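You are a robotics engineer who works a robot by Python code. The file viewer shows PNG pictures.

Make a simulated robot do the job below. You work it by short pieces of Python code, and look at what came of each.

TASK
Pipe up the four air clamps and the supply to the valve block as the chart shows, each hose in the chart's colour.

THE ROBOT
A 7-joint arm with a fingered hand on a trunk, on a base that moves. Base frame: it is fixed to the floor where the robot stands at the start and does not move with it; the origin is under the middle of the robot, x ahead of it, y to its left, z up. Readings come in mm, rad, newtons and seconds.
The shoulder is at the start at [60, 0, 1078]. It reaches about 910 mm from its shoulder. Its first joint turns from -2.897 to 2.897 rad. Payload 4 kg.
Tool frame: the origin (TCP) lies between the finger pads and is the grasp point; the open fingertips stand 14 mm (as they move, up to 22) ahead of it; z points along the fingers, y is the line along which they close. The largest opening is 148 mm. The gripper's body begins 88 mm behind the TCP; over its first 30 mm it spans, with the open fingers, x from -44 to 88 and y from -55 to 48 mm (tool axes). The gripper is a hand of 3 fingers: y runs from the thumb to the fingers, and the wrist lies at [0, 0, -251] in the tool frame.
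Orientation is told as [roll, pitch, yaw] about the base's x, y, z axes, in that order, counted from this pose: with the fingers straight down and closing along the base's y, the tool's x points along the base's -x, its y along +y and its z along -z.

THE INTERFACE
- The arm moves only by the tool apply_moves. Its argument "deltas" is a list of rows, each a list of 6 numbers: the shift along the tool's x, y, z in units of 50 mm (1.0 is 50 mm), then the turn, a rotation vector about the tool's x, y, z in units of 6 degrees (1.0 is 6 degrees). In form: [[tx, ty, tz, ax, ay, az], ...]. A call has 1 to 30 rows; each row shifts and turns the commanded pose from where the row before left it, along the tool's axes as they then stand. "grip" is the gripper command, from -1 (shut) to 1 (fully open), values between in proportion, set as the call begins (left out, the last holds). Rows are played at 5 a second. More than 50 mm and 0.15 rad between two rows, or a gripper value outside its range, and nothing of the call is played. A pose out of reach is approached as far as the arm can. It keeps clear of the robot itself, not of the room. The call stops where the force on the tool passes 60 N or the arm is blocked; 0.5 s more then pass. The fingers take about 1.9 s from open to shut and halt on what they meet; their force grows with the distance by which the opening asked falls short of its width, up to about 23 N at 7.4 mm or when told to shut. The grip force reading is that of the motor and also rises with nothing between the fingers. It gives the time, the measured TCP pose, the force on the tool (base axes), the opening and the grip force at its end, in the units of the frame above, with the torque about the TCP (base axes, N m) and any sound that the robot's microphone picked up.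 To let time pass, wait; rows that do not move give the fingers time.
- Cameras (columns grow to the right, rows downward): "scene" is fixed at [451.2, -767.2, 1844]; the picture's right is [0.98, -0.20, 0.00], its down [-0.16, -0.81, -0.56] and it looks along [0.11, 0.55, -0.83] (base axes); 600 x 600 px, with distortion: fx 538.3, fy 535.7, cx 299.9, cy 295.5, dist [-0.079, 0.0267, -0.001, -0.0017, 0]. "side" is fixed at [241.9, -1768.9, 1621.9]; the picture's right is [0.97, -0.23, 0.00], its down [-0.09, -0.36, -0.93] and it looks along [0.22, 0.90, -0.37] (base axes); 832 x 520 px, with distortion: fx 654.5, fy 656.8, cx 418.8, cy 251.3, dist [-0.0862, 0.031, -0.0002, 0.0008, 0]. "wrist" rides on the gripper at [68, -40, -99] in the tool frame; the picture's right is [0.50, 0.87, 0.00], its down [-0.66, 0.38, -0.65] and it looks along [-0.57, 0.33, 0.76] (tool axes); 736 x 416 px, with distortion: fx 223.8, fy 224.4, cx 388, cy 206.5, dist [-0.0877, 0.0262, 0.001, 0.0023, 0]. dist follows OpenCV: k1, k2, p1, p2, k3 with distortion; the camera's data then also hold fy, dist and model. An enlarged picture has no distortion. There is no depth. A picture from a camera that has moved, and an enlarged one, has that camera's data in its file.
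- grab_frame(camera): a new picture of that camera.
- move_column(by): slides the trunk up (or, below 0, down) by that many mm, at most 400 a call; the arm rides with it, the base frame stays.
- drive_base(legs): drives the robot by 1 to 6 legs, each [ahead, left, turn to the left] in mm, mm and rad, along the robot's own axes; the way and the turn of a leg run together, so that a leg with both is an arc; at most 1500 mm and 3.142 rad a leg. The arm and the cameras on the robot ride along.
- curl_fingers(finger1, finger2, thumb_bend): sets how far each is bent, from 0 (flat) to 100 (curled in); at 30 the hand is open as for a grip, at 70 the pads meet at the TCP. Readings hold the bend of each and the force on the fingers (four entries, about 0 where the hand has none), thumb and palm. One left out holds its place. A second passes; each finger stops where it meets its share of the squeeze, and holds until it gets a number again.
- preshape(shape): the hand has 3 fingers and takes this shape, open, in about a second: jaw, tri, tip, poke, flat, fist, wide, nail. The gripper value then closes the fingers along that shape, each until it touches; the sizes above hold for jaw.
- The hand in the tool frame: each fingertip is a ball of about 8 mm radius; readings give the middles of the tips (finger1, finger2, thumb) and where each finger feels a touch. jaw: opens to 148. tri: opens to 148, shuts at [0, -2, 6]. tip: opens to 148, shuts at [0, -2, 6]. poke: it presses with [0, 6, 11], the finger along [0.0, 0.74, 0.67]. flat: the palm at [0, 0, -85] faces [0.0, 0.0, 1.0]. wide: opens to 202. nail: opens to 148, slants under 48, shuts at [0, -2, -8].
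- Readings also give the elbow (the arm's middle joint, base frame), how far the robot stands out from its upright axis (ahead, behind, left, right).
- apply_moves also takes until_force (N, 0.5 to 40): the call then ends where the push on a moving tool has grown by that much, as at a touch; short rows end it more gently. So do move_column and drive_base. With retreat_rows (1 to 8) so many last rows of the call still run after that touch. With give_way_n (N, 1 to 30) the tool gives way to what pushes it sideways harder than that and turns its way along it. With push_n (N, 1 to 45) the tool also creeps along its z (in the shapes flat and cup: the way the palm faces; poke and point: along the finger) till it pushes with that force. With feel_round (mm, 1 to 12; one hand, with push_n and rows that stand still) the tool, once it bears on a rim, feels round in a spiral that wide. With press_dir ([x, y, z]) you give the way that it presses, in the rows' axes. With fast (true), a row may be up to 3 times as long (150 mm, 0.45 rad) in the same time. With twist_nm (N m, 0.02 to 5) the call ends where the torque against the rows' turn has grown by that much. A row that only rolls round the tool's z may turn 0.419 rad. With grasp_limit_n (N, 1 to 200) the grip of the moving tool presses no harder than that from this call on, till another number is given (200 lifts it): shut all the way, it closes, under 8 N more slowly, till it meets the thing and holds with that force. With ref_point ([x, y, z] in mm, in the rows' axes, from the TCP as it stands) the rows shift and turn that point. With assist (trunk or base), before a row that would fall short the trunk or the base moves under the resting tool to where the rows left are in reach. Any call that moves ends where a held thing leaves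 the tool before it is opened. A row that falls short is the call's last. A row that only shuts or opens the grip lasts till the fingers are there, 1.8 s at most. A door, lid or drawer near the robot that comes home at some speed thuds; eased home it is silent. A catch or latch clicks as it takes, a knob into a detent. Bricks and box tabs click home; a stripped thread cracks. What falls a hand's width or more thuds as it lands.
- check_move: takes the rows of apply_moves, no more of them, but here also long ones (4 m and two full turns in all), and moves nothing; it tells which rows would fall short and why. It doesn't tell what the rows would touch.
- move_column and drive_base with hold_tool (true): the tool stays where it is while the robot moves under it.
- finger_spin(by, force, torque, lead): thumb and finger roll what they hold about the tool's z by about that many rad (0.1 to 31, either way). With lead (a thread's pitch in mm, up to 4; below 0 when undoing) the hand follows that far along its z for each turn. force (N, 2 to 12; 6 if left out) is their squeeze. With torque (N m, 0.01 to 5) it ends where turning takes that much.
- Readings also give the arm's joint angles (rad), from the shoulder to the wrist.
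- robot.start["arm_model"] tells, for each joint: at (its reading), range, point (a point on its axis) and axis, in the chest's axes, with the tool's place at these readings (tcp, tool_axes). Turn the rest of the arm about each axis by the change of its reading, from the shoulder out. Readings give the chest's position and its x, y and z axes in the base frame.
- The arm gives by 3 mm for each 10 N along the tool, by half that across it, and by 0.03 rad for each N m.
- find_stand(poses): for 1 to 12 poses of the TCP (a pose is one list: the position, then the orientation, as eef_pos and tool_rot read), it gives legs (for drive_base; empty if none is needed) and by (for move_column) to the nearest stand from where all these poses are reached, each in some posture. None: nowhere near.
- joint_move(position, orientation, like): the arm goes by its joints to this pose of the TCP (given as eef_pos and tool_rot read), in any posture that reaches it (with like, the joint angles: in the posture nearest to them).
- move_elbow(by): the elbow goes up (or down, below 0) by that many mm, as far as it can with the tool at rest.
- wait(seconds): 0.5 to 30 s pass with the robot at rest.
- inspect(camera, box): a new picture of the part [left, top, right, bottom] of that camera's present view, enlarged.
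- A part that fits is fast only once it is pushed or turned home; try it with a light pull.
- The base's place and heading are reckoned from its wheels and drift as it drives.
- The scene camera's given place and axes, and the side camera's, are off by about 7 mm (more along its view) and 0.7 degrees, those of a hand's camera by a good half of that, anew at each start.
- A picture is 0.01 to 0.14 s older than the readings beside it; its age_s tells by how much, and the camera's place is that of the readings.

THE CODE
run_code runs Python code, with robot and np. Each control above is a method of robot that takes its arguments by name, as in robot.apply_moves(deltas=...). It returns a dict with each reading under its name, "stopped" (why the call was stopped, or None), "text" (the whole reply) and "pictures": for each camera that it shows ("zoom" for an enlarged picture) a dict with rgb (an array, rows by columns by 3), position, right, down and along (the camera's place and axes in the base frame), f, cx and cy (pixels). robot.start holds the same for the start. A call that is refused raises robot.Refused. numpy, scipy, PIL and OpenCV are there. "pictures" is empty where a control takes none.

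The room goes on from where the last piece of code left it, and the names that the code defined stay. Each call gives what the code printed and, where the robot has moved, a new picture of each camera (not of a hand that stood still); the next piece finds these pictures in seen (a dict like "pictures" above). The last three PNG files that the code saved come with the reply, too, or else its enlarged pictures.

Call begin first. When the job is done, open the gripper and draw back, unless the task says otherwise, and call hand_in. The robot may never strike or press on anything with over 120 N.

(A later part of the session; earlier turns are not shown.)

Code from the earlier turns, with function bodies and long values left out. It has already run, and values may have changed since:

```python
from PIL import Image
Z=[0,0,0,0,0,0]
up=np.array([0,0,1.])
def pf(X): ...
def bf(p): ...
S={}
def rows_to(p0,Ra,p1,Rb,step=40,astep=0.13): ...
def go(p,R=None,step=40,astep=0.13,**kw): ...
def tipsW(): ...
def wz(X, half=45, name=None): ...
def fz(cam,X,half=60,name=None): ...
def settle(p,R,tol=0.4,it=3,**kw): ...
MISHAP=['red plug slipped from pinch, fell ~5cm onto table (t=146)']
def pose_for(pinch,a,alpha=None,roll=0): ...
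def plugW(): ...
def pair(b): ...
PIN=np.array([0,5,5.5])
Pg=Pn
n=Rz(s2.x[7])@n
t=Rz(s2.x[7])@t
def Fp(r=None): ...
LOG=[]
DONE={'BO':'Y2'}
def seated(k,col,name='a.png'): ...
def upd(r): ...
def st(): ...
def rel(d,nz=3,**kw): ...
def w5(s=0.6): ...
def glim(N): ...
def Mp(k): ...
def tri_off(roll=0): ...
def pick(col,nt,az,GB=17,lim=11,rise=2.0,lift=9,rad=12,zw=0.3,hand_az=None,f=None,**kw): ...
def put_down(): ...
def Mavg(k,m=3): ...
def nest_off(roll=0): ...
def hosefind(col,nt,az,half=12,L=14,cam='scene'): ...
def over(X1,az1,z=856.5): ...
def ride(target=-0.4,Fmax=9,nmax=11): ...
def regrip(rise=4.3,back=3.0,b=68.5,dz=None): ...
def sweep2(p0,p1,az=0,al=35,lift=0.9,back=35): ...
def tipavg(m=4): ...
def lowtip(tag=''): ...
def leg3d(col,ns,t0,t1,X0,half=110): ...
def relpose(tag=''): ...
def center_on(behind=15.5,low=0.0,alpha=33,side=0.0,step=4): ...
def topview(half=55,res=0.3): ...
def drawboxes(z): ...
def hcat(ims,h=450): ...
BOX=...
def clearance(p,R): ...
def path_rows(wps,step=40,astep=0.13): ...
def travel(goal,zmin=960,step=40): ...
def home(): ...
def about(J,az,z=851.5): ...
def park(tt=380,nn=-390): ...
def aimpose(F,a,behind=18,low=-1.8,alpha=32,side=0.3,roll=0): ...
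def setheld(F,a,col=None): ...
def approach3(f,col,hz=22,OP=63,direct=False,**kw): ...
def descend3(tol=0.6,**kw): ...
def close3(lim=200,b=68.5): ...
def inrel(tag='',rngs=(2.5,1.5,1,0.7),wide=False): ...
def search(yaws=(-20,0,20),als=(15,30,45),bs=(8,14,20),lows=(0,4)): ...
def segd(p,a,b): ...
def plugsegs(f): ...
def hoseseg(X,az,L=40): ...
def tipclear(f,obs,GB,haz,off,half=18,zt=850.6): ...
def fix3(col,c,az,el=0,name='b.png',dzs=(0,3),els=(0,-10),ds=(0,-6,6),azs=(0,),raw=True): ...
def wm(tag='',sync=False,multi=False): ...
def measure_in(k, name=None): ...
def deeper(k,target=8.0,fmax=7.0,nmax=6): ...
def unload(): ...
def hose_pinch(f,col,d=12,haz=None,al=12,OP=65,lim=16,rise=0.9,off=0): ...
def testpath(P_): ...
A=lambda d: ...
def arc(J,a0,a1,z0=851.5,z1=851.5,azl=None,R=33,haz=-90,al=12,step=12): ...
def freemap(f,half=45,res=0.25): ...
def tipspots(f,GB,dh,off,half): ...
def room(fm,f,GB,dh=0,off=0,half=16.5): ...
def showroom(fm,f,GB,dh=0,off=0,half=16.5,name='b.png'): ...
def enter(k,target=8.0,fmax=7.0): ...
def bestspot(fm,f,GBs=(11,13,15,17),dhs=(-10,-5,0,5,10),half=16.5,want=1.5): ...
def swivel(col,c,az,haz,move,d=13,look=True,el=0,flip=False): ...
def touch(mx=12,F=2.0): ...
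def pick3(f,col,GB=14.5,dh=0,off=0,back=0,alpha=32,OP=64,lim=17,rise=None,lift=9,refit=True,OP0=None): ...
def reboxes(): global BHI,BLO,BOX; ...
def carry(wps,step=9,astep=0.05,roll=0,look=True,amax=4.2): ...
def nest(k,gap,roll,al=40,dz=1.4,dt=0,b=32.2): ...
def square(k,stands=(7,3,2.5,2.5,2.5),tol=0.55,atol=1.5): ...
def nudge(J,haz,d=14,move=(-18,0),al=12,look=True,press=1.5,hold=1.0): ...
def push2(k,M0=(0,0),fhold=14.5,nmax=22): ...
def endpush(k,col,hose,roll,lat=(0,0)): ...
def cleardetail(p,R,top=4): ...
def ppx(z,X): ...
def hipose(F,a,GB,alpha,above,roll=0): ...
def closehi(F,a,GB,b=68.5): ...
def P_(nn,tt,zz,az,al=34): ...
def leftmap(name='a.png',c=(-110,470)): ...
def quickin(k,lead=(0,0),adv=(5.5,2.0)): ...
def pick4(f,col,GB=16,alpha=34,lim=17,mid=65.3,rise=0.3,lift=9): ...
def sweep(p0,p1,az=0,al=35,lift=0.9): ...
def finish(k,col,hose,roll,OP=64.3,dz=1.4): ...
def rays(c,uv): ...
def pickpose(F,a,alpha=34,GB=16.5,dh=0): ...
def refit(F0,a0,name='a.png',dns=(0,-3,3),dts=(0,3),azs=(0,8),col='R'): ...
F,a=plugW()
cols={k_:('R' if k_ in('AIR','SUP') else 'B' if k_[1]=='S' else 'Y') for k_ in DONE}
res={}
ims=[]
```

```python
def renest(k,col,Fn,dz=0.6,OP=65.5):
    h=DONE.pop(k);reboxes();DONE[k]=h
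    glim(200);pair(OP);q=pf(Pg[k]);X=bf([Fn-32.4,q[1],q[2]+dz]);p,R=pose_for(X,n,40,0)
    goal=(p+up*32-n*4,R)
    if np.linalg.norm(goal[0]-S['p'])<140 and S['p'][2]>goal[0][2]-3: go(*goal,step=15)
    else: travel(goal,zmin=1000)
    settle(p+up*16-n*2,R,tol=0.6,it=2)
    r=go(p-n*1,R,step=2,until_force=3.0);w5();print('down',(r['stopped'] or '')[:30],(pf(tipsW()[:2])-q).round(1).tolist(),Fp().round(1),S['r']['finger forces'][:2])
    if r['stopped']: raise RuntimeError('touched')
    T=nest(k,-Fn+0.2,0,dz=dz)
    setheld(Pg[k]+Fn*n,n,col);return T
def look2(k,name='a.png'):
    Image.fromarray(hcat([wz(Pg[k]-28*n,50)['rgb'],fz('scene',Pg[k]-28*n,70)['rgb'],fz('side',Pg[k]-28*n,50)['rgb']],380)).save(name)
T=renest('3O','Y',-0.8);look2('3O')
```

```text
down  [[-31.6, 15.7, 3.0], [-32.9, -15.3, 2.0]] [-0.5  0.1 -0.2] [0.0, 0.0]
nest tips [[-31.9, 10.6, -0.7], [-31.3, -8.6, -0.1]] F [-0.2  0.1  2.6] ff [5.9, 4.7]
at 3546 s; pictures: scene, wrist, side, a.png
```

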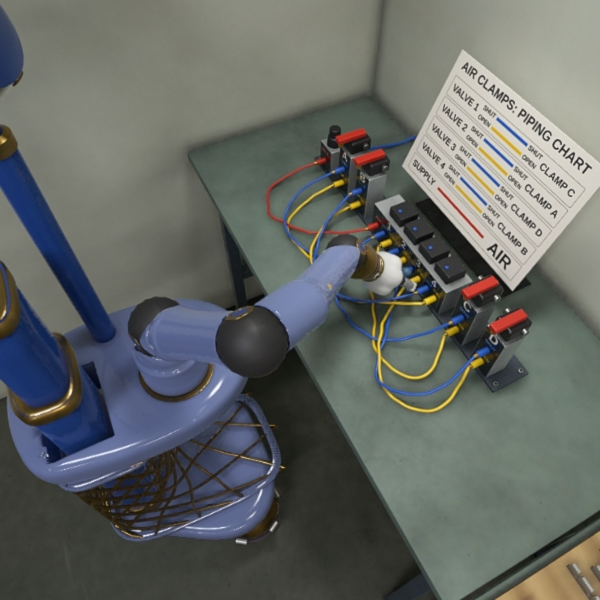

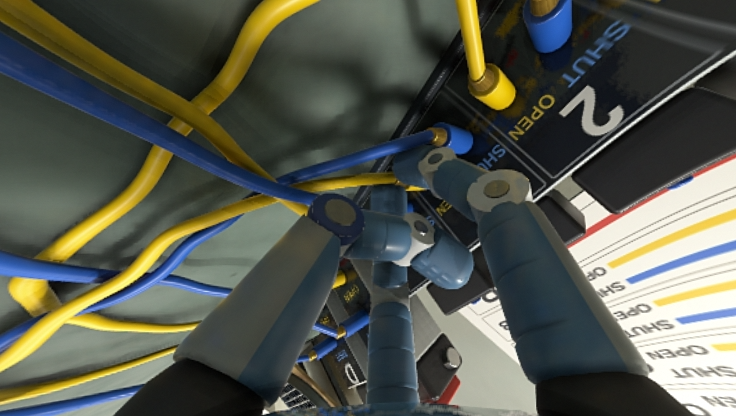

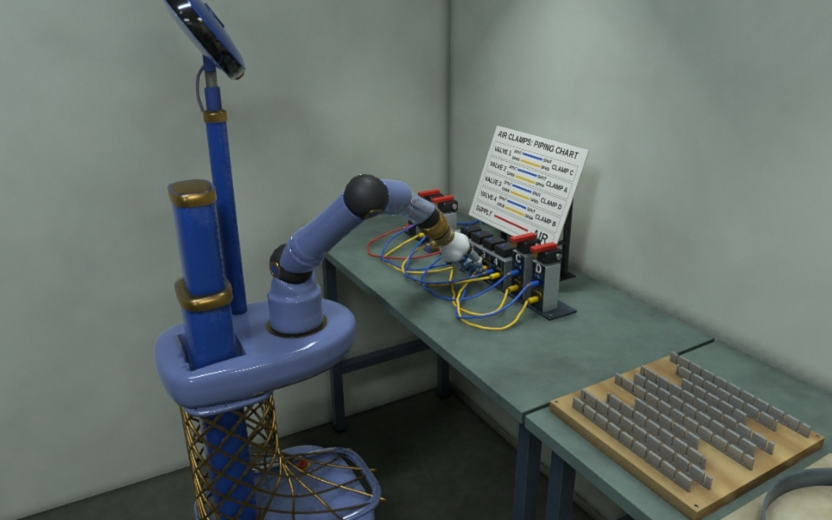

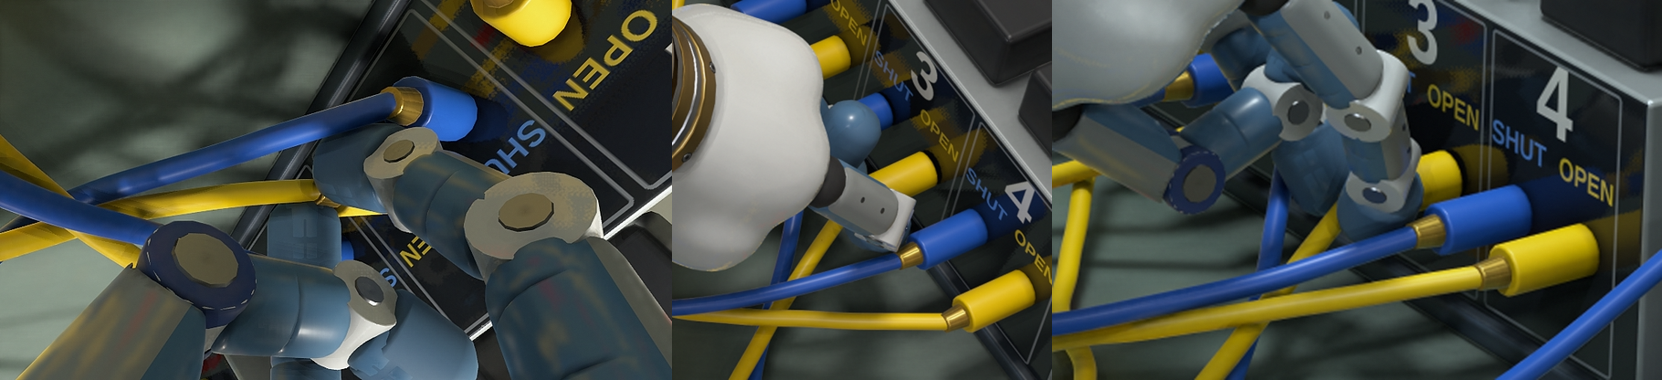

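```python
def press_home(k,fmax=15.5,nmax=12):
    x=0;hi=0
    for i in range(nmax):
        Fv=Fp();stp=np.clip((fmax+0.8+Fv[0])/2.0,0.3,1.8)
        rel(n*stp+up*np.clip(Fv[2]*0.1,-0.2,0.3),nz=3);x+=stp;T=pf(tipsW()[:2])-pf(Pg[k])
        print('  x %.1f F'%x,Fp().round(1),'tips',T.round(0).tolist(),'ff',S['r']['finger forces'][:2])
        if -Fp()[0]>fmax-0.7: hi+=1
        if hi>=2 or T[:,0].mean()>-27.5 or T[:,2].mean()>4 or min(S['r']['finger forces'][:2])<2: break
def off2():
    rel(-n*min(8,max(2,-Fp()[0]*0.6)),nz=1);pair(65.3);rel(up*18-n*2,step=5,nz=0);rel(up*50-n*25,step=15,nz=0)
press_home('3O');off2()
park(tt=300);f=seated('3O','Y')
```

```text
x 1.8 F [-2.4 -0.2  0.8] tips [[-30.0, 11.0, 1.0], [-31.0, -10.0, 1.0]] ff [7.2, 6.0]
  x 3.6 F [-3.9 -0.6  1.8] tips [[-32.0, 10.0, 0.0], [-33.0, -9.0, 0.0]] ff [6.8, 6.7]
  x 5.4 F [-7.2 -0.1 -0.2] tips [[-31.0, 9.0, 2.0], [-30.0, -11.0, 2.0]] ff [8.4, 8.2]
  x 7.2 F [-9.   0.3  3.1] tips [[-29.0, 9.0, 1.0], [-28.0, -9.0, 0.0]] ff [9.2, 7.7]
  x 9.0 F [-11.   -0.3   1.4] tips [[-29.0, 8.0, -0.0], [-30.0, -10.0, -0.0]] ff [9.9, 8.5]
  x 10.8 F [-13.5  -0.1   1.8] tips [[-28.0, 8.0, 1.0], [-29.0, -11.0, 1.0]] ff [9.7, 8.6]
  x 12.2 F [-15.8  -0.2   2.6] tips [[-28.0, 9.0, 1.0], [-29.0, -12.0, 1.0]] ff [11.7, 9.7]
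  x 12.5 F [-15.9  -0.    1.9] tips [[-29.0, 10.0, 0.0], [-30.0, -10.0, 1.0]] ff [11.7, 9.6]
3O F [  0.6 -60.3 884.5] az/el [-2.3  3.2] [58, 56] 86 0.16
at 3562 s; pictures: scene, wrist, side, a.png
```

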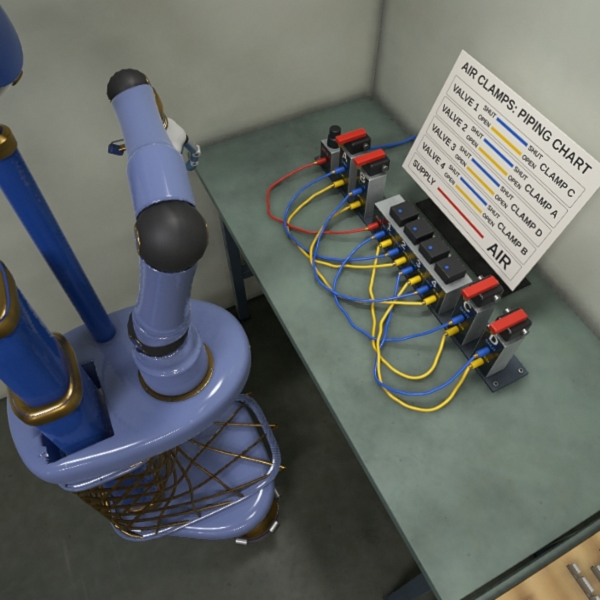

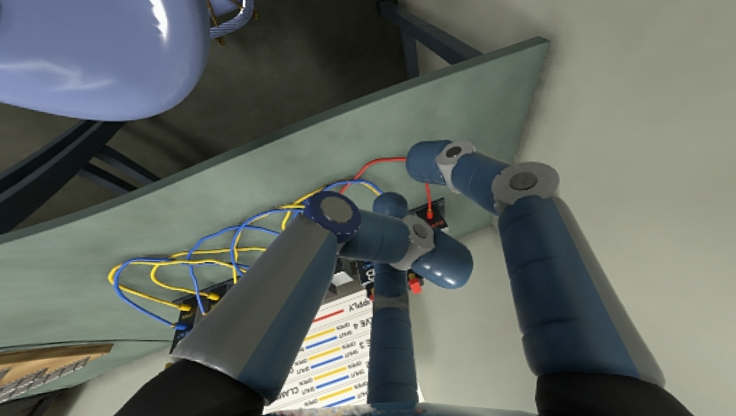

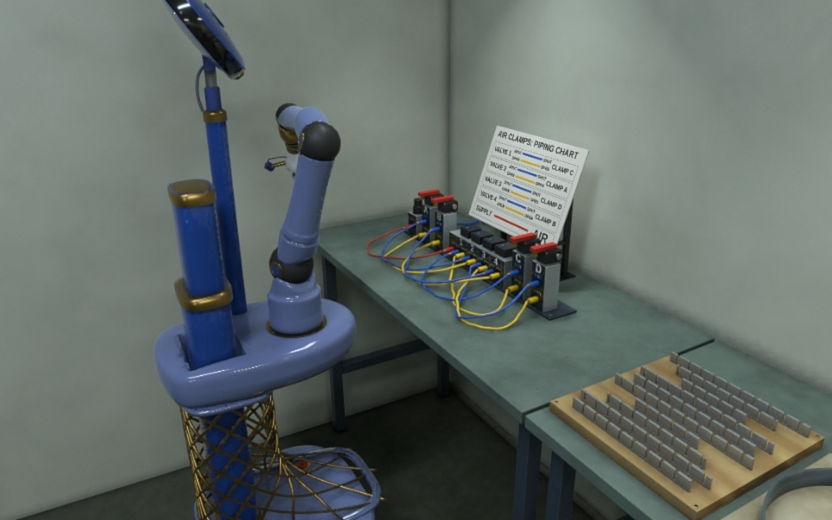

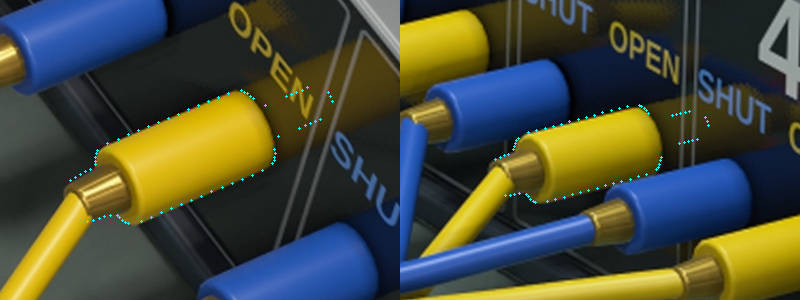

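```python
def repush(k,col,Fn):
    T=renest(k,col,Fn,dz=0.3)
    if min(S['r']['finger forces'][:2])<2.5 or abs(T[:,1].mean())>3 or abs(T[:,2].mean())>3 or Fp()[2]>3.5:
        look2(k);raise RuntimeError('odd nest')
    press_home(k);off2();park(tt=300);return seated(k,col)
f=repush('3S','B',-0.4)
```

```text
down  [[-32.3, 15.4, 2.0], [-31.6, -14.7, 2.8]] [ 0.  -0.   0.1] [0.0, 0.1]
nest tips [[-30.6, 9.1, -1.2], [-29.8, -9.5, -1.8]] F [-2.6  0.9  1.7] ff [7.7, 5.4]
  x 1.8 F [-4.2  1.2  1. ] tips [[-30.0, 9.0, -1.0], [-30.0, -10.0, -1.0]] ff [8.6, 5.5]
  x 3.6 F [-5.1  0.7  0.8] tips [[-29.0, 8.0, 0.0], [-28.0, -12.0, -0.0]] ff [9.3, 6.0]
  x 5.4 F [-7.5  0.8  2.5] tips [[-30.0, 9.0, -0.0], [-30.0, -9.0, -0.0]] ff [9.6, 7.4]
  x 7.2 F [-9.2  1.  -0.4] tips [[-29.0, 9.0, 1.0], [-29.0, -11.0, 1.0]] ff [9.7, 7.1]
  x 9.0 F [-13.    1.1   1.3] tips [[-29.0, 9.0, -1.0], [-28.0, -9.0, 0.0]] ff [10.1, 9.3]
  x 10.7 F [-14.7  -0.1   4. ] tips [[-28.0, 9.0, -1.0], [-28.0, -9.0, -0.0]] ff [11.6, 12.0]
  x 11.4 F [-16.5   0.2   3.2] tips [[-28.0, 8.0, -1.0], [-28.0, -10.0, -1.0]] ff [12.2, 12.2]
  x 11.7 F [-16.8  -0.1   3.4] tips [[-28.0, 8.0, -1.0], [-28.0, -10.0, -1.0]] ff [12.1, 12.1]
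3S F [  0.5 -30.4 884.5] az/el [-0.7  1.8] [47, 49] 90 0.12
at 3592 s; pictures: scene, wrist, side, a.png
```

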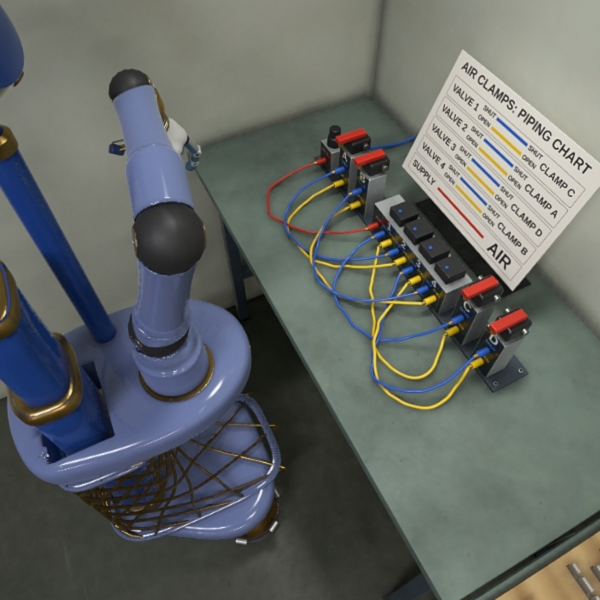

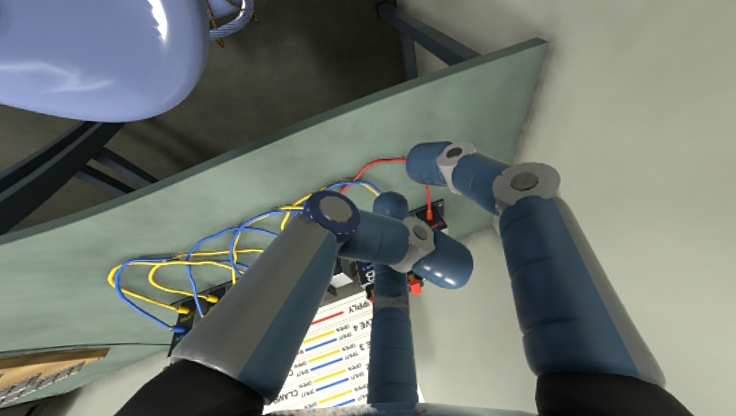

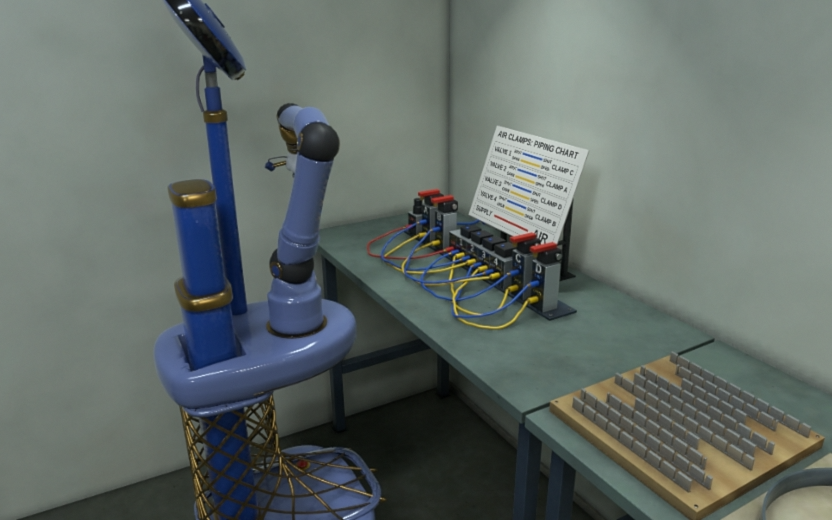

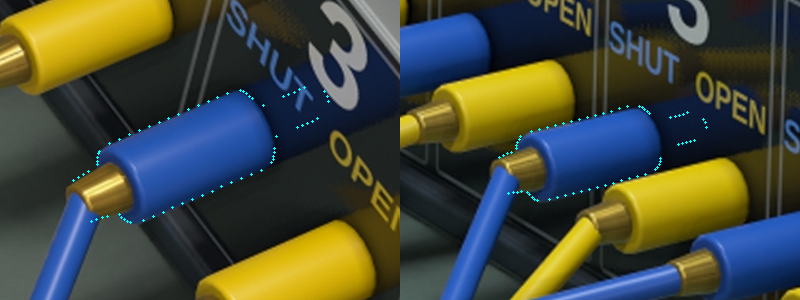

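```python
f=repush('1O','Y',-1.2)
```

```text
down  [[-30.7, 17.1, 1.7], [-29.8, -13.0, 1.9]] [0.6 0.1 0.4] [0.0, 0.0]
nest tips [[-31.0, 8.7, -0.8], [-33.7, -8.4, 0.7]] F [-1.4 -2.  -0. ] ff [7.0, 7.2]
  x 1.8 F [-1.1  0.9  1.9] tips [[-34.0, 8.0, -1.0], [-33.0, -11.0, -2.0]] ff [6.3, 2.7]
  x 3.6 F [-4.2  0.4  1.3] tips [[-32.0, 9.0, -1.0], [-34.0, -10.0, -2.0]] ff [8.4, 6.6]
  x 5.4 F [-5.5  1.7  1.6] tips [[-32.0, 8.0, -1.0], [-33.0, -11.0, -0.0]] ff [10.6, 5.9]
  x 7.2 F [-8.4 -1.5  1.8] tips [[-32.0, 10.0, -1.0], [-31.0, -10.0, -1.0]] ff [8.3, 8.6]
  x 9.0 F [-9.7  1.   1.9] tips [[-31.0, 8.0, -0.0], [-30.0, -12.0, 0.0]] ff [10.4, 6.8]
  x 10.8 F [-11.7  -1.2   2.6] tips [[-30.0, 10.0, -1.0], [-30.0, -9.0, -2.0]] ff [7.0, 10.4]
  x 12.6 F [-15.1  -2.2   4.5] tips [[-30.0, 9.0, -1.0], [-30.0, -9.0, -2.0]] ff [8.3, 11.4]
  x 13.2 F [-16.8  -2.5   2.3] tips [[-30.0, 8.0, -1.0], [-30.0, -10.0, -1.0]] ff [8.9, 12.3]
1O F [ -0.   59.6 884.5] az/el [-2.7  3.6] [59, 53] 82 0.19
at 3621 s; pictures: scene, wrist, side, a.png
```

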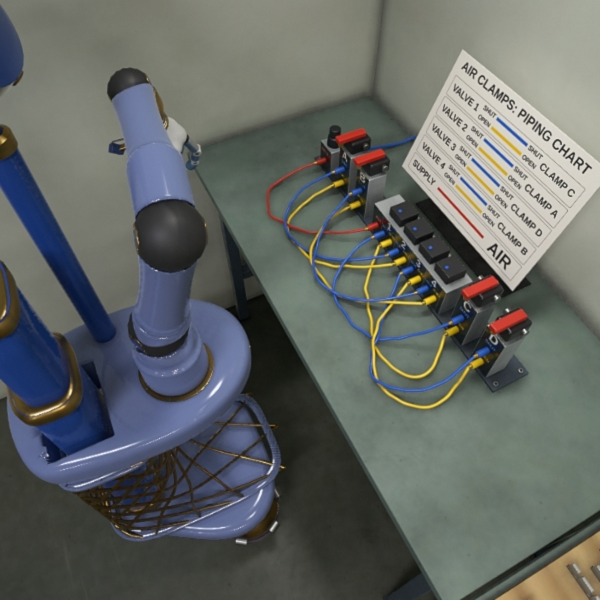

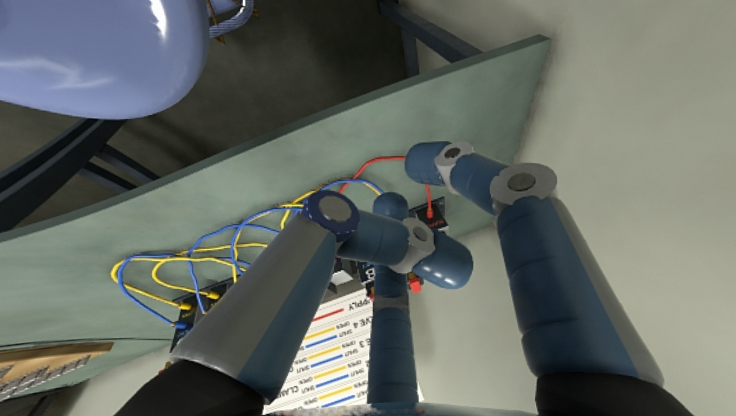

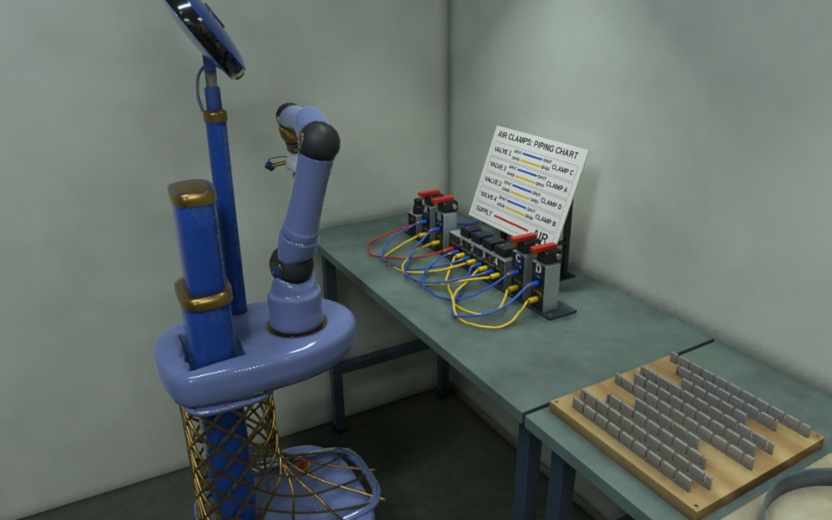

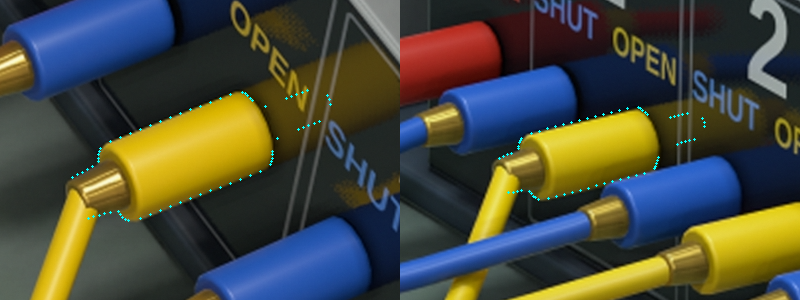

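```python
f=repush('1S','B',-0.8)
```

```text
down  [[-29.8, 14.2, 0.8], [-30.3, -14.3, 1.2]] [ 0.1 -0.1  0. ] [0.0, 0.0]
nest tips [[-33.5, 8.5, -0.2], [-34.4, -10.0, -0.7]] F [ 1.8 -0.1  2.4] ff [6.3, 6.2]
  x 1.8 F [-0.4  0.4  2.2] tips [[-33.0, 8.0, -1.0], [-34.0, -10.0, -1.0]] ff [7.3, 6.6]
  x 3.6 F [-1.9  0.3  3.3] tips [[-33.0, 8.0, -1.0], [-32.0, -10.0, -1.0]] ff [7.8, 7.3]
  x 5.4 F [-6.   0.   0.7] tips [[-32.0, 10.0, 1.0], [-33.0, -11.0, 0.0]] ff [8.2, 8.6]
  x 7.2 F [-10.6   0.1   0.2] tips [[-31.0, 8.0, 0.0], [-31.0, -10.0, -0.0]] ff [9.4, 9.7]
  x 9.0 F [-9.3 -0.5  2.4] tips [[-31.0, 8.0, -1.0], [-31.0, -11.0, -1.0]] ff [8.3, 9.1]
  x 10.8 F [-11.9  -0.2   1.2] tips [[-31.0, 9.0, 1.0], [-30.0, -10.0, 1.0]] ff [8.9, 8.8]
  x 12.6 F [-15.2  -1.8   3.2] tips [[-30.0, 9.0, 1.0], [-30.0, -10.0, 1.0]] ff [7.6, 11.7]
  x 13.1 F [-15.4  -2.4   2.4] tips [[-30.0, 9.0, 1.0], [-30.0, -9.0, 1.0]] ff [8.6, 12.5]
1S F [  0.5  89.8 884.6] az/el [-1.7  2.9] [53, 53] 95 0.09
at 3651 s; pictures: scene, wrist, side, a.png
```

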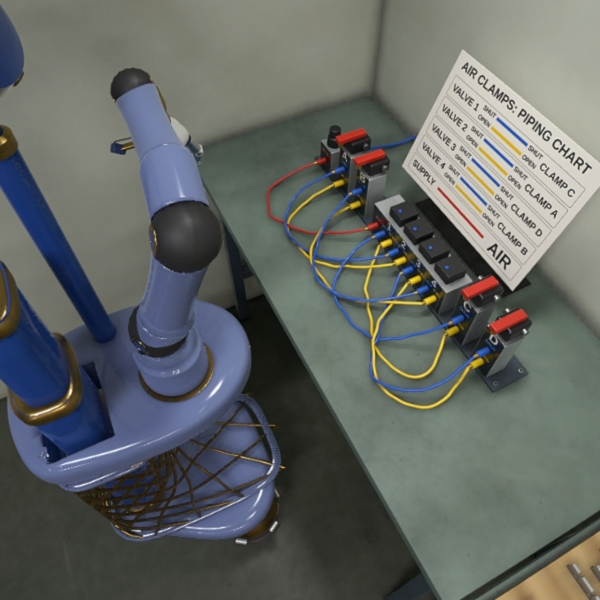

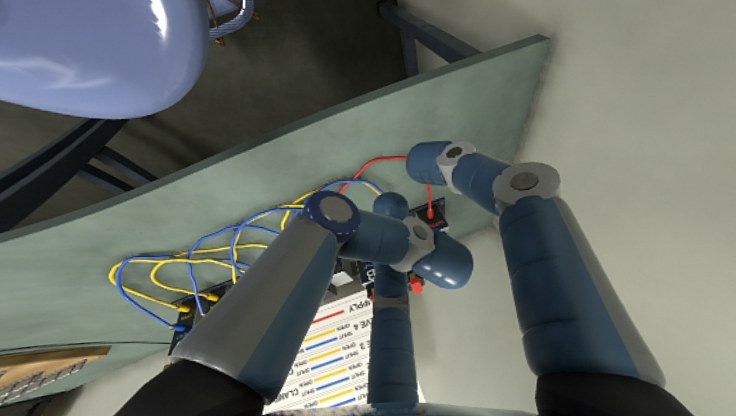

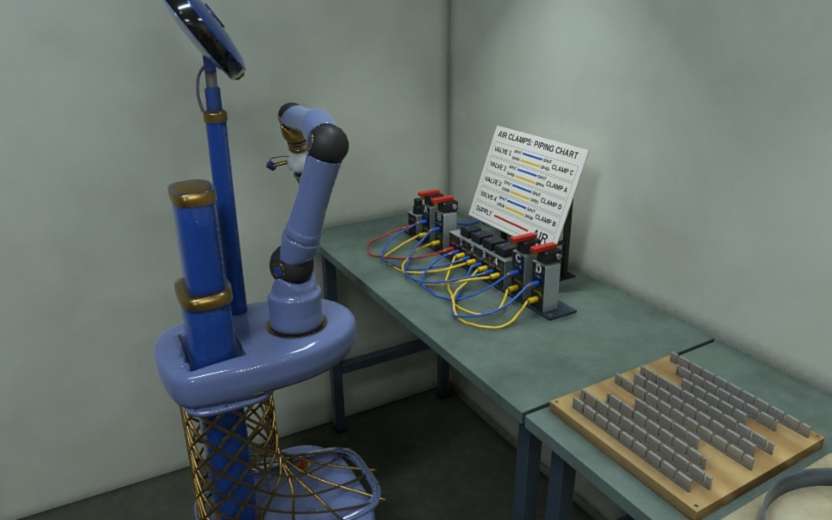

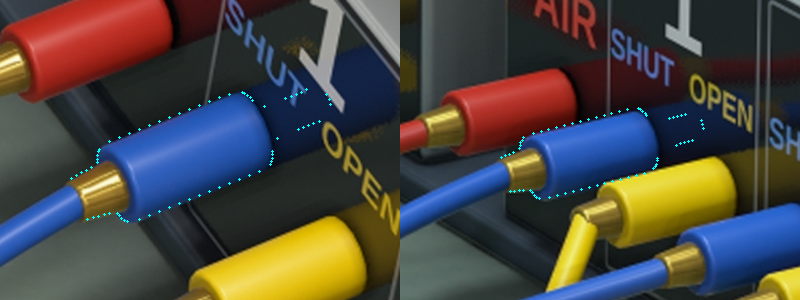

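```python
f=repush('AIR','R',-0.5)
```

```text
down  [[-30.7, 13.1, 0.7], [-30.4, -16.0, 0.8]] [ 0.2 -0.2 -0.1] [0.0, 0.0]
nest tips [[-32.7, 8.9, -0.2], [-32.9, -9.8, 0.3]] F [1.5 0.7 2.2] ff [5.9, 5.9]
  x 1.8 F [-0.   1.   1.7] tips [[-32.0, 8.0, 0.0], [-32.0, -10.0, 0.0]] ff [6.4, 6.1]
  x 3.6 F [-2.5  0.4  1.3] tips [[-32.0, 8.0, -2.0], [-32.0, -10.0, -2.0]] ff [6.3, 6.6]
  x 5.4 F [-6.1 -0.7  0.4] tips [[-31.0, 9.0, 1.0], [-32.0, -11.0, -0.0]] ff [7.4, 9.0]
  x 7.2 F [-12.5   0.2  -0.1] tips [[-30.0, 8.0, -0.0], [-30.0, -10.0, -1.0]] ff [9.4, 10.7]
  x 9.0 F [-11.5   0.4   1.4] tips [[-31.0, 11.0, 1.0], [-31.0, -10.0, 0.0]] ff [8.7, 8.4]
  x 10.8 F [-14.4  -0.9   2.5] tips [[-29.0, 8.0, -0.0], [-30.0, -10.0, -1.0]] ff [9.8, 10.9]
  x 11.8 F [-14.4  -0.5   2.2] tips [[-28.0, 10.0, 0.0], [-27.0, -9.0, 1.0]] ff [8.9, 9.2]
  x 12.7 F [-16.1  -0.8   2.5] tips [[-30.0, 10.0, -1.0], [-31.0, -10.0, -1.0]] ff [9.0, 10.3]
  x 13.0 F [-17.6  -0.7   0.8] tips [[-30.0, 10.0, -0.0], [-30.0, -10.0, -1.0]] ff [9.9, 11.0]
AIR F [  0.9 120.1 884. ] az/el [-1.4  1.3] [57, 49] 102 0.09
at 3681 s; pictures: scene, wrist, side, a.png
```

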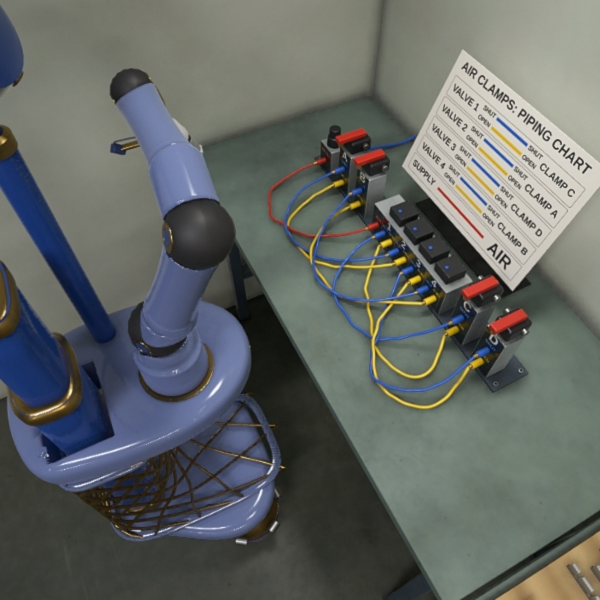

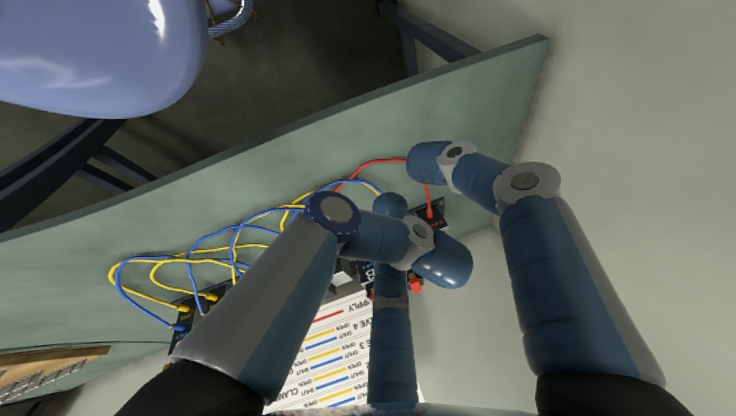

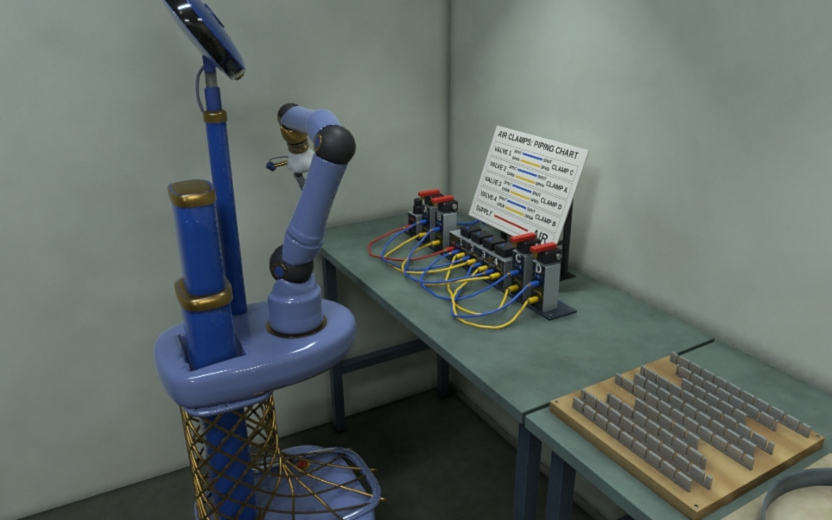

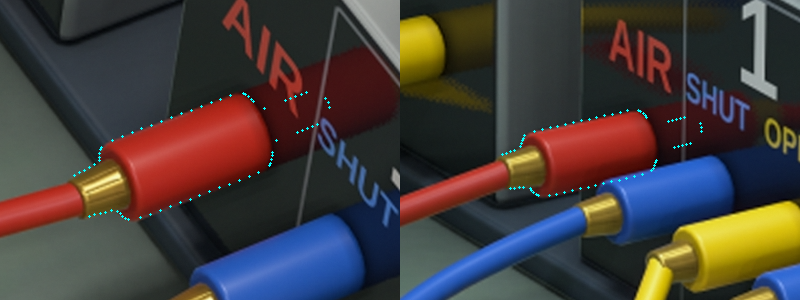

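```python
reboxes()
upd(robot.preshape(shape='jaw'));r=upd(robot.apply_moves(deltas=[Z]*5,grip=1));print(r['stopped'],pf(S['p']).round(0),Fp().round(1))
upd(robot.wait(seconds=10))
out={}
import io,contextlib
for k_ in ['SUP','AS','AO','BS','BO','AIR','1S','1O','2S','2O','3S','3O','4S','4O','CS','CO','DS','DO']:
    with contextlib.redirect_stdout(io.StringIO()): f_=seated(k_,cols[k_],name=None)
    out[k_]=round(float(pf(f_['F'])[0]),1)
print(out, len(LOG))
z=robot.inspect(camera='scene',box=[395,40,600,295])['pictures']['zoom'];Image.fromarray(z['rgb']).save('chart.png')
z=robot.inspect(camera='scene',box=[260,140,450,330])['pictures']['zoom'];Image.fromarray(z['rgb']).resize((1000,1000),Image.LANCZOS).save('a.png')
z=robot.inspect(camera='scene',box=[320,225,510,415])['pictures']['zoom'];Image.fromarray(z['rgb']).resize((1000,1000),Image.LANCZOS).save('b.png')
```

```text
None [-394.  296. 1084.] [0.  0.  0.3]
{'SUP': 0.9, 'AS': 0.5, 'AO': 0.5, 'BS': 0.6, 'BO': -0.1, 'AIR': 0.9, '1S': 0.5, '1O': 0.0, '2S': 0.2, '2O': 0.2, '3S': 0.6, '3O': 0.5, '4S': 0.7, '4O': 0.5, 'CS': 0.6, 'CO': 0.6, 'DS': 0.8, 'DO': 0.5} 18
at 3693 s; pictures: scene, wrist, side, chart.png, a.png, b.png
```

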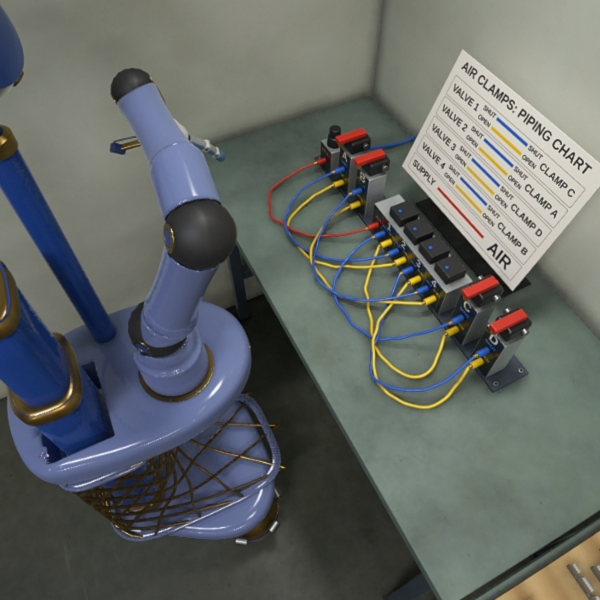

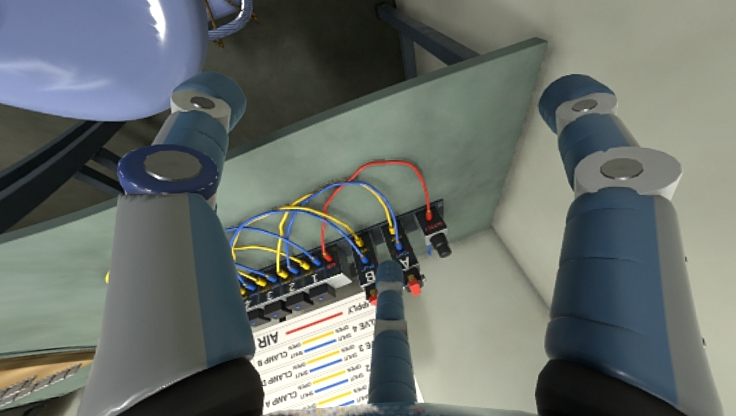

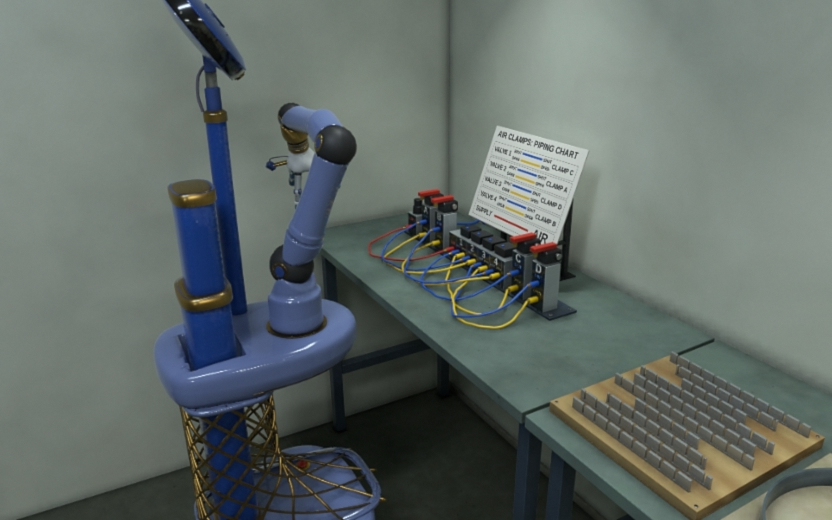

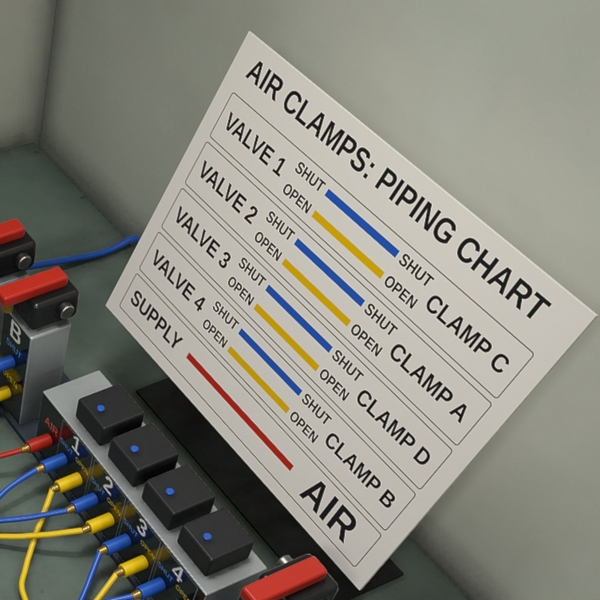

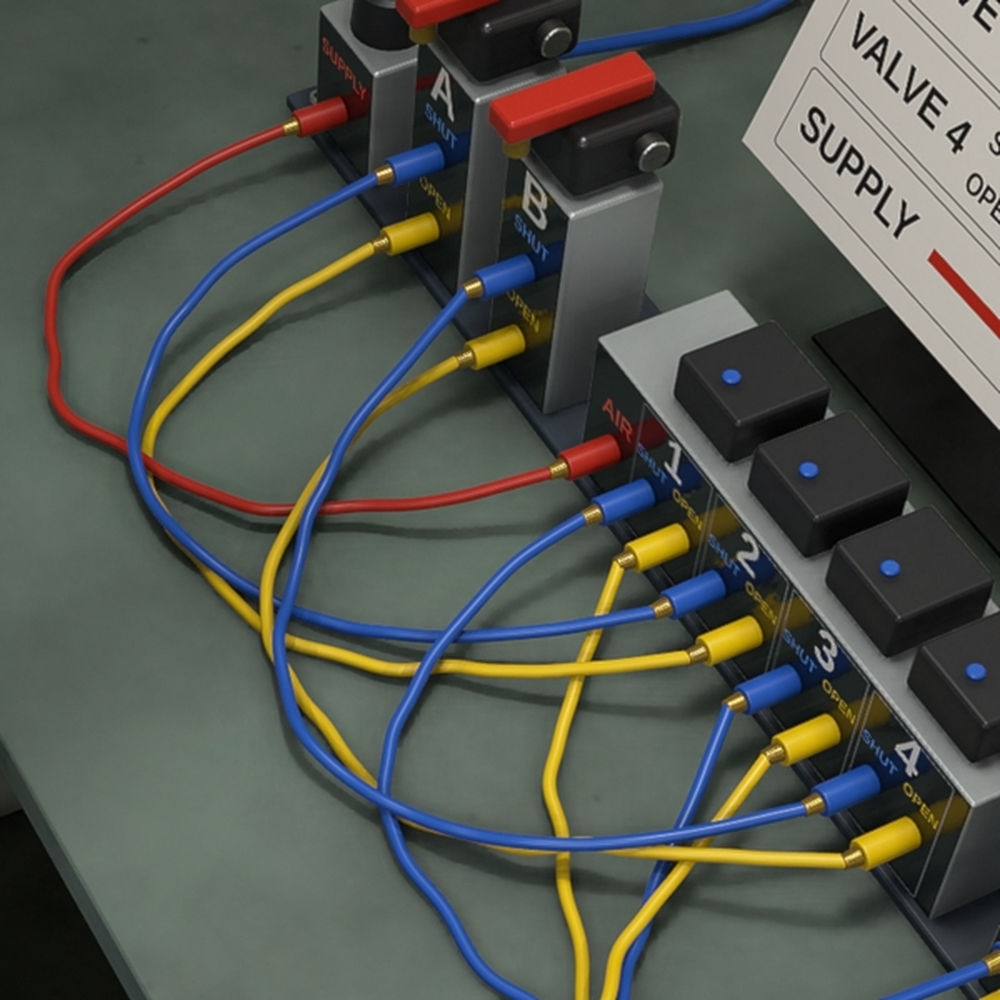

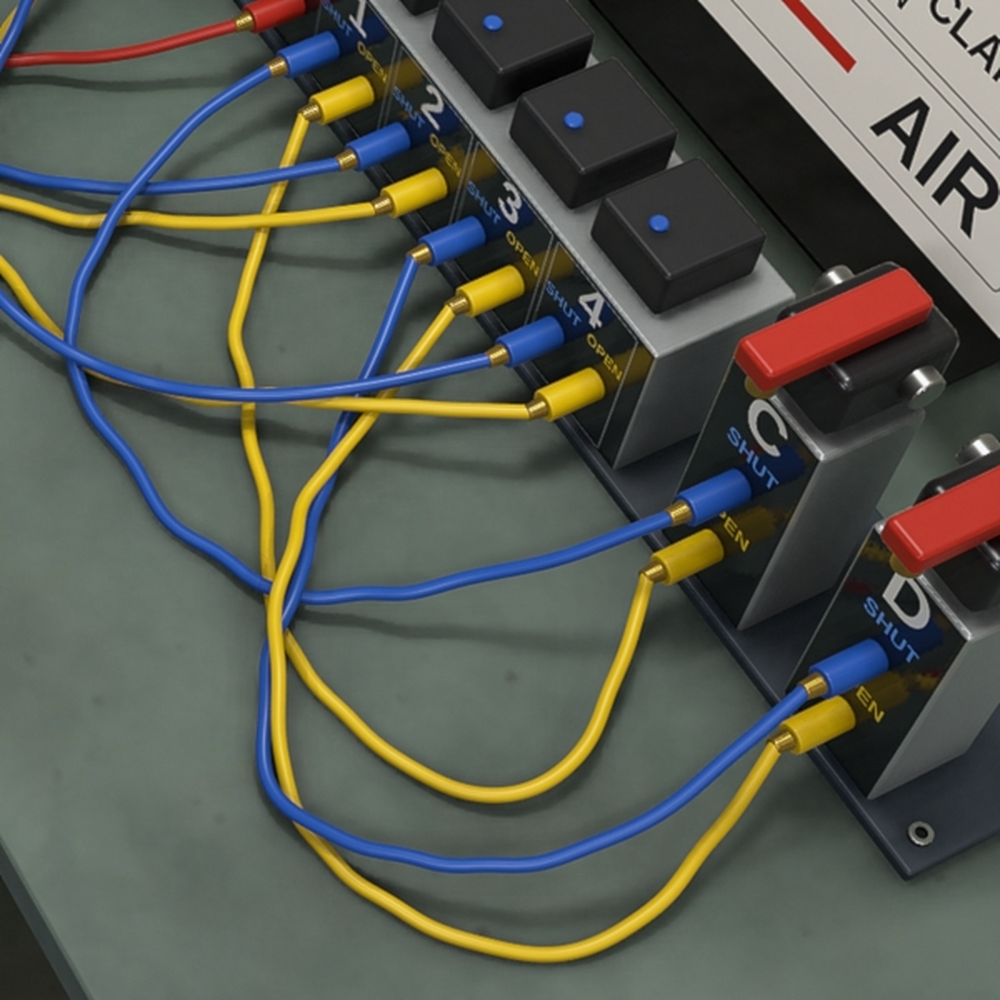

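Request:
hand_in()

```text
Handed in.
```

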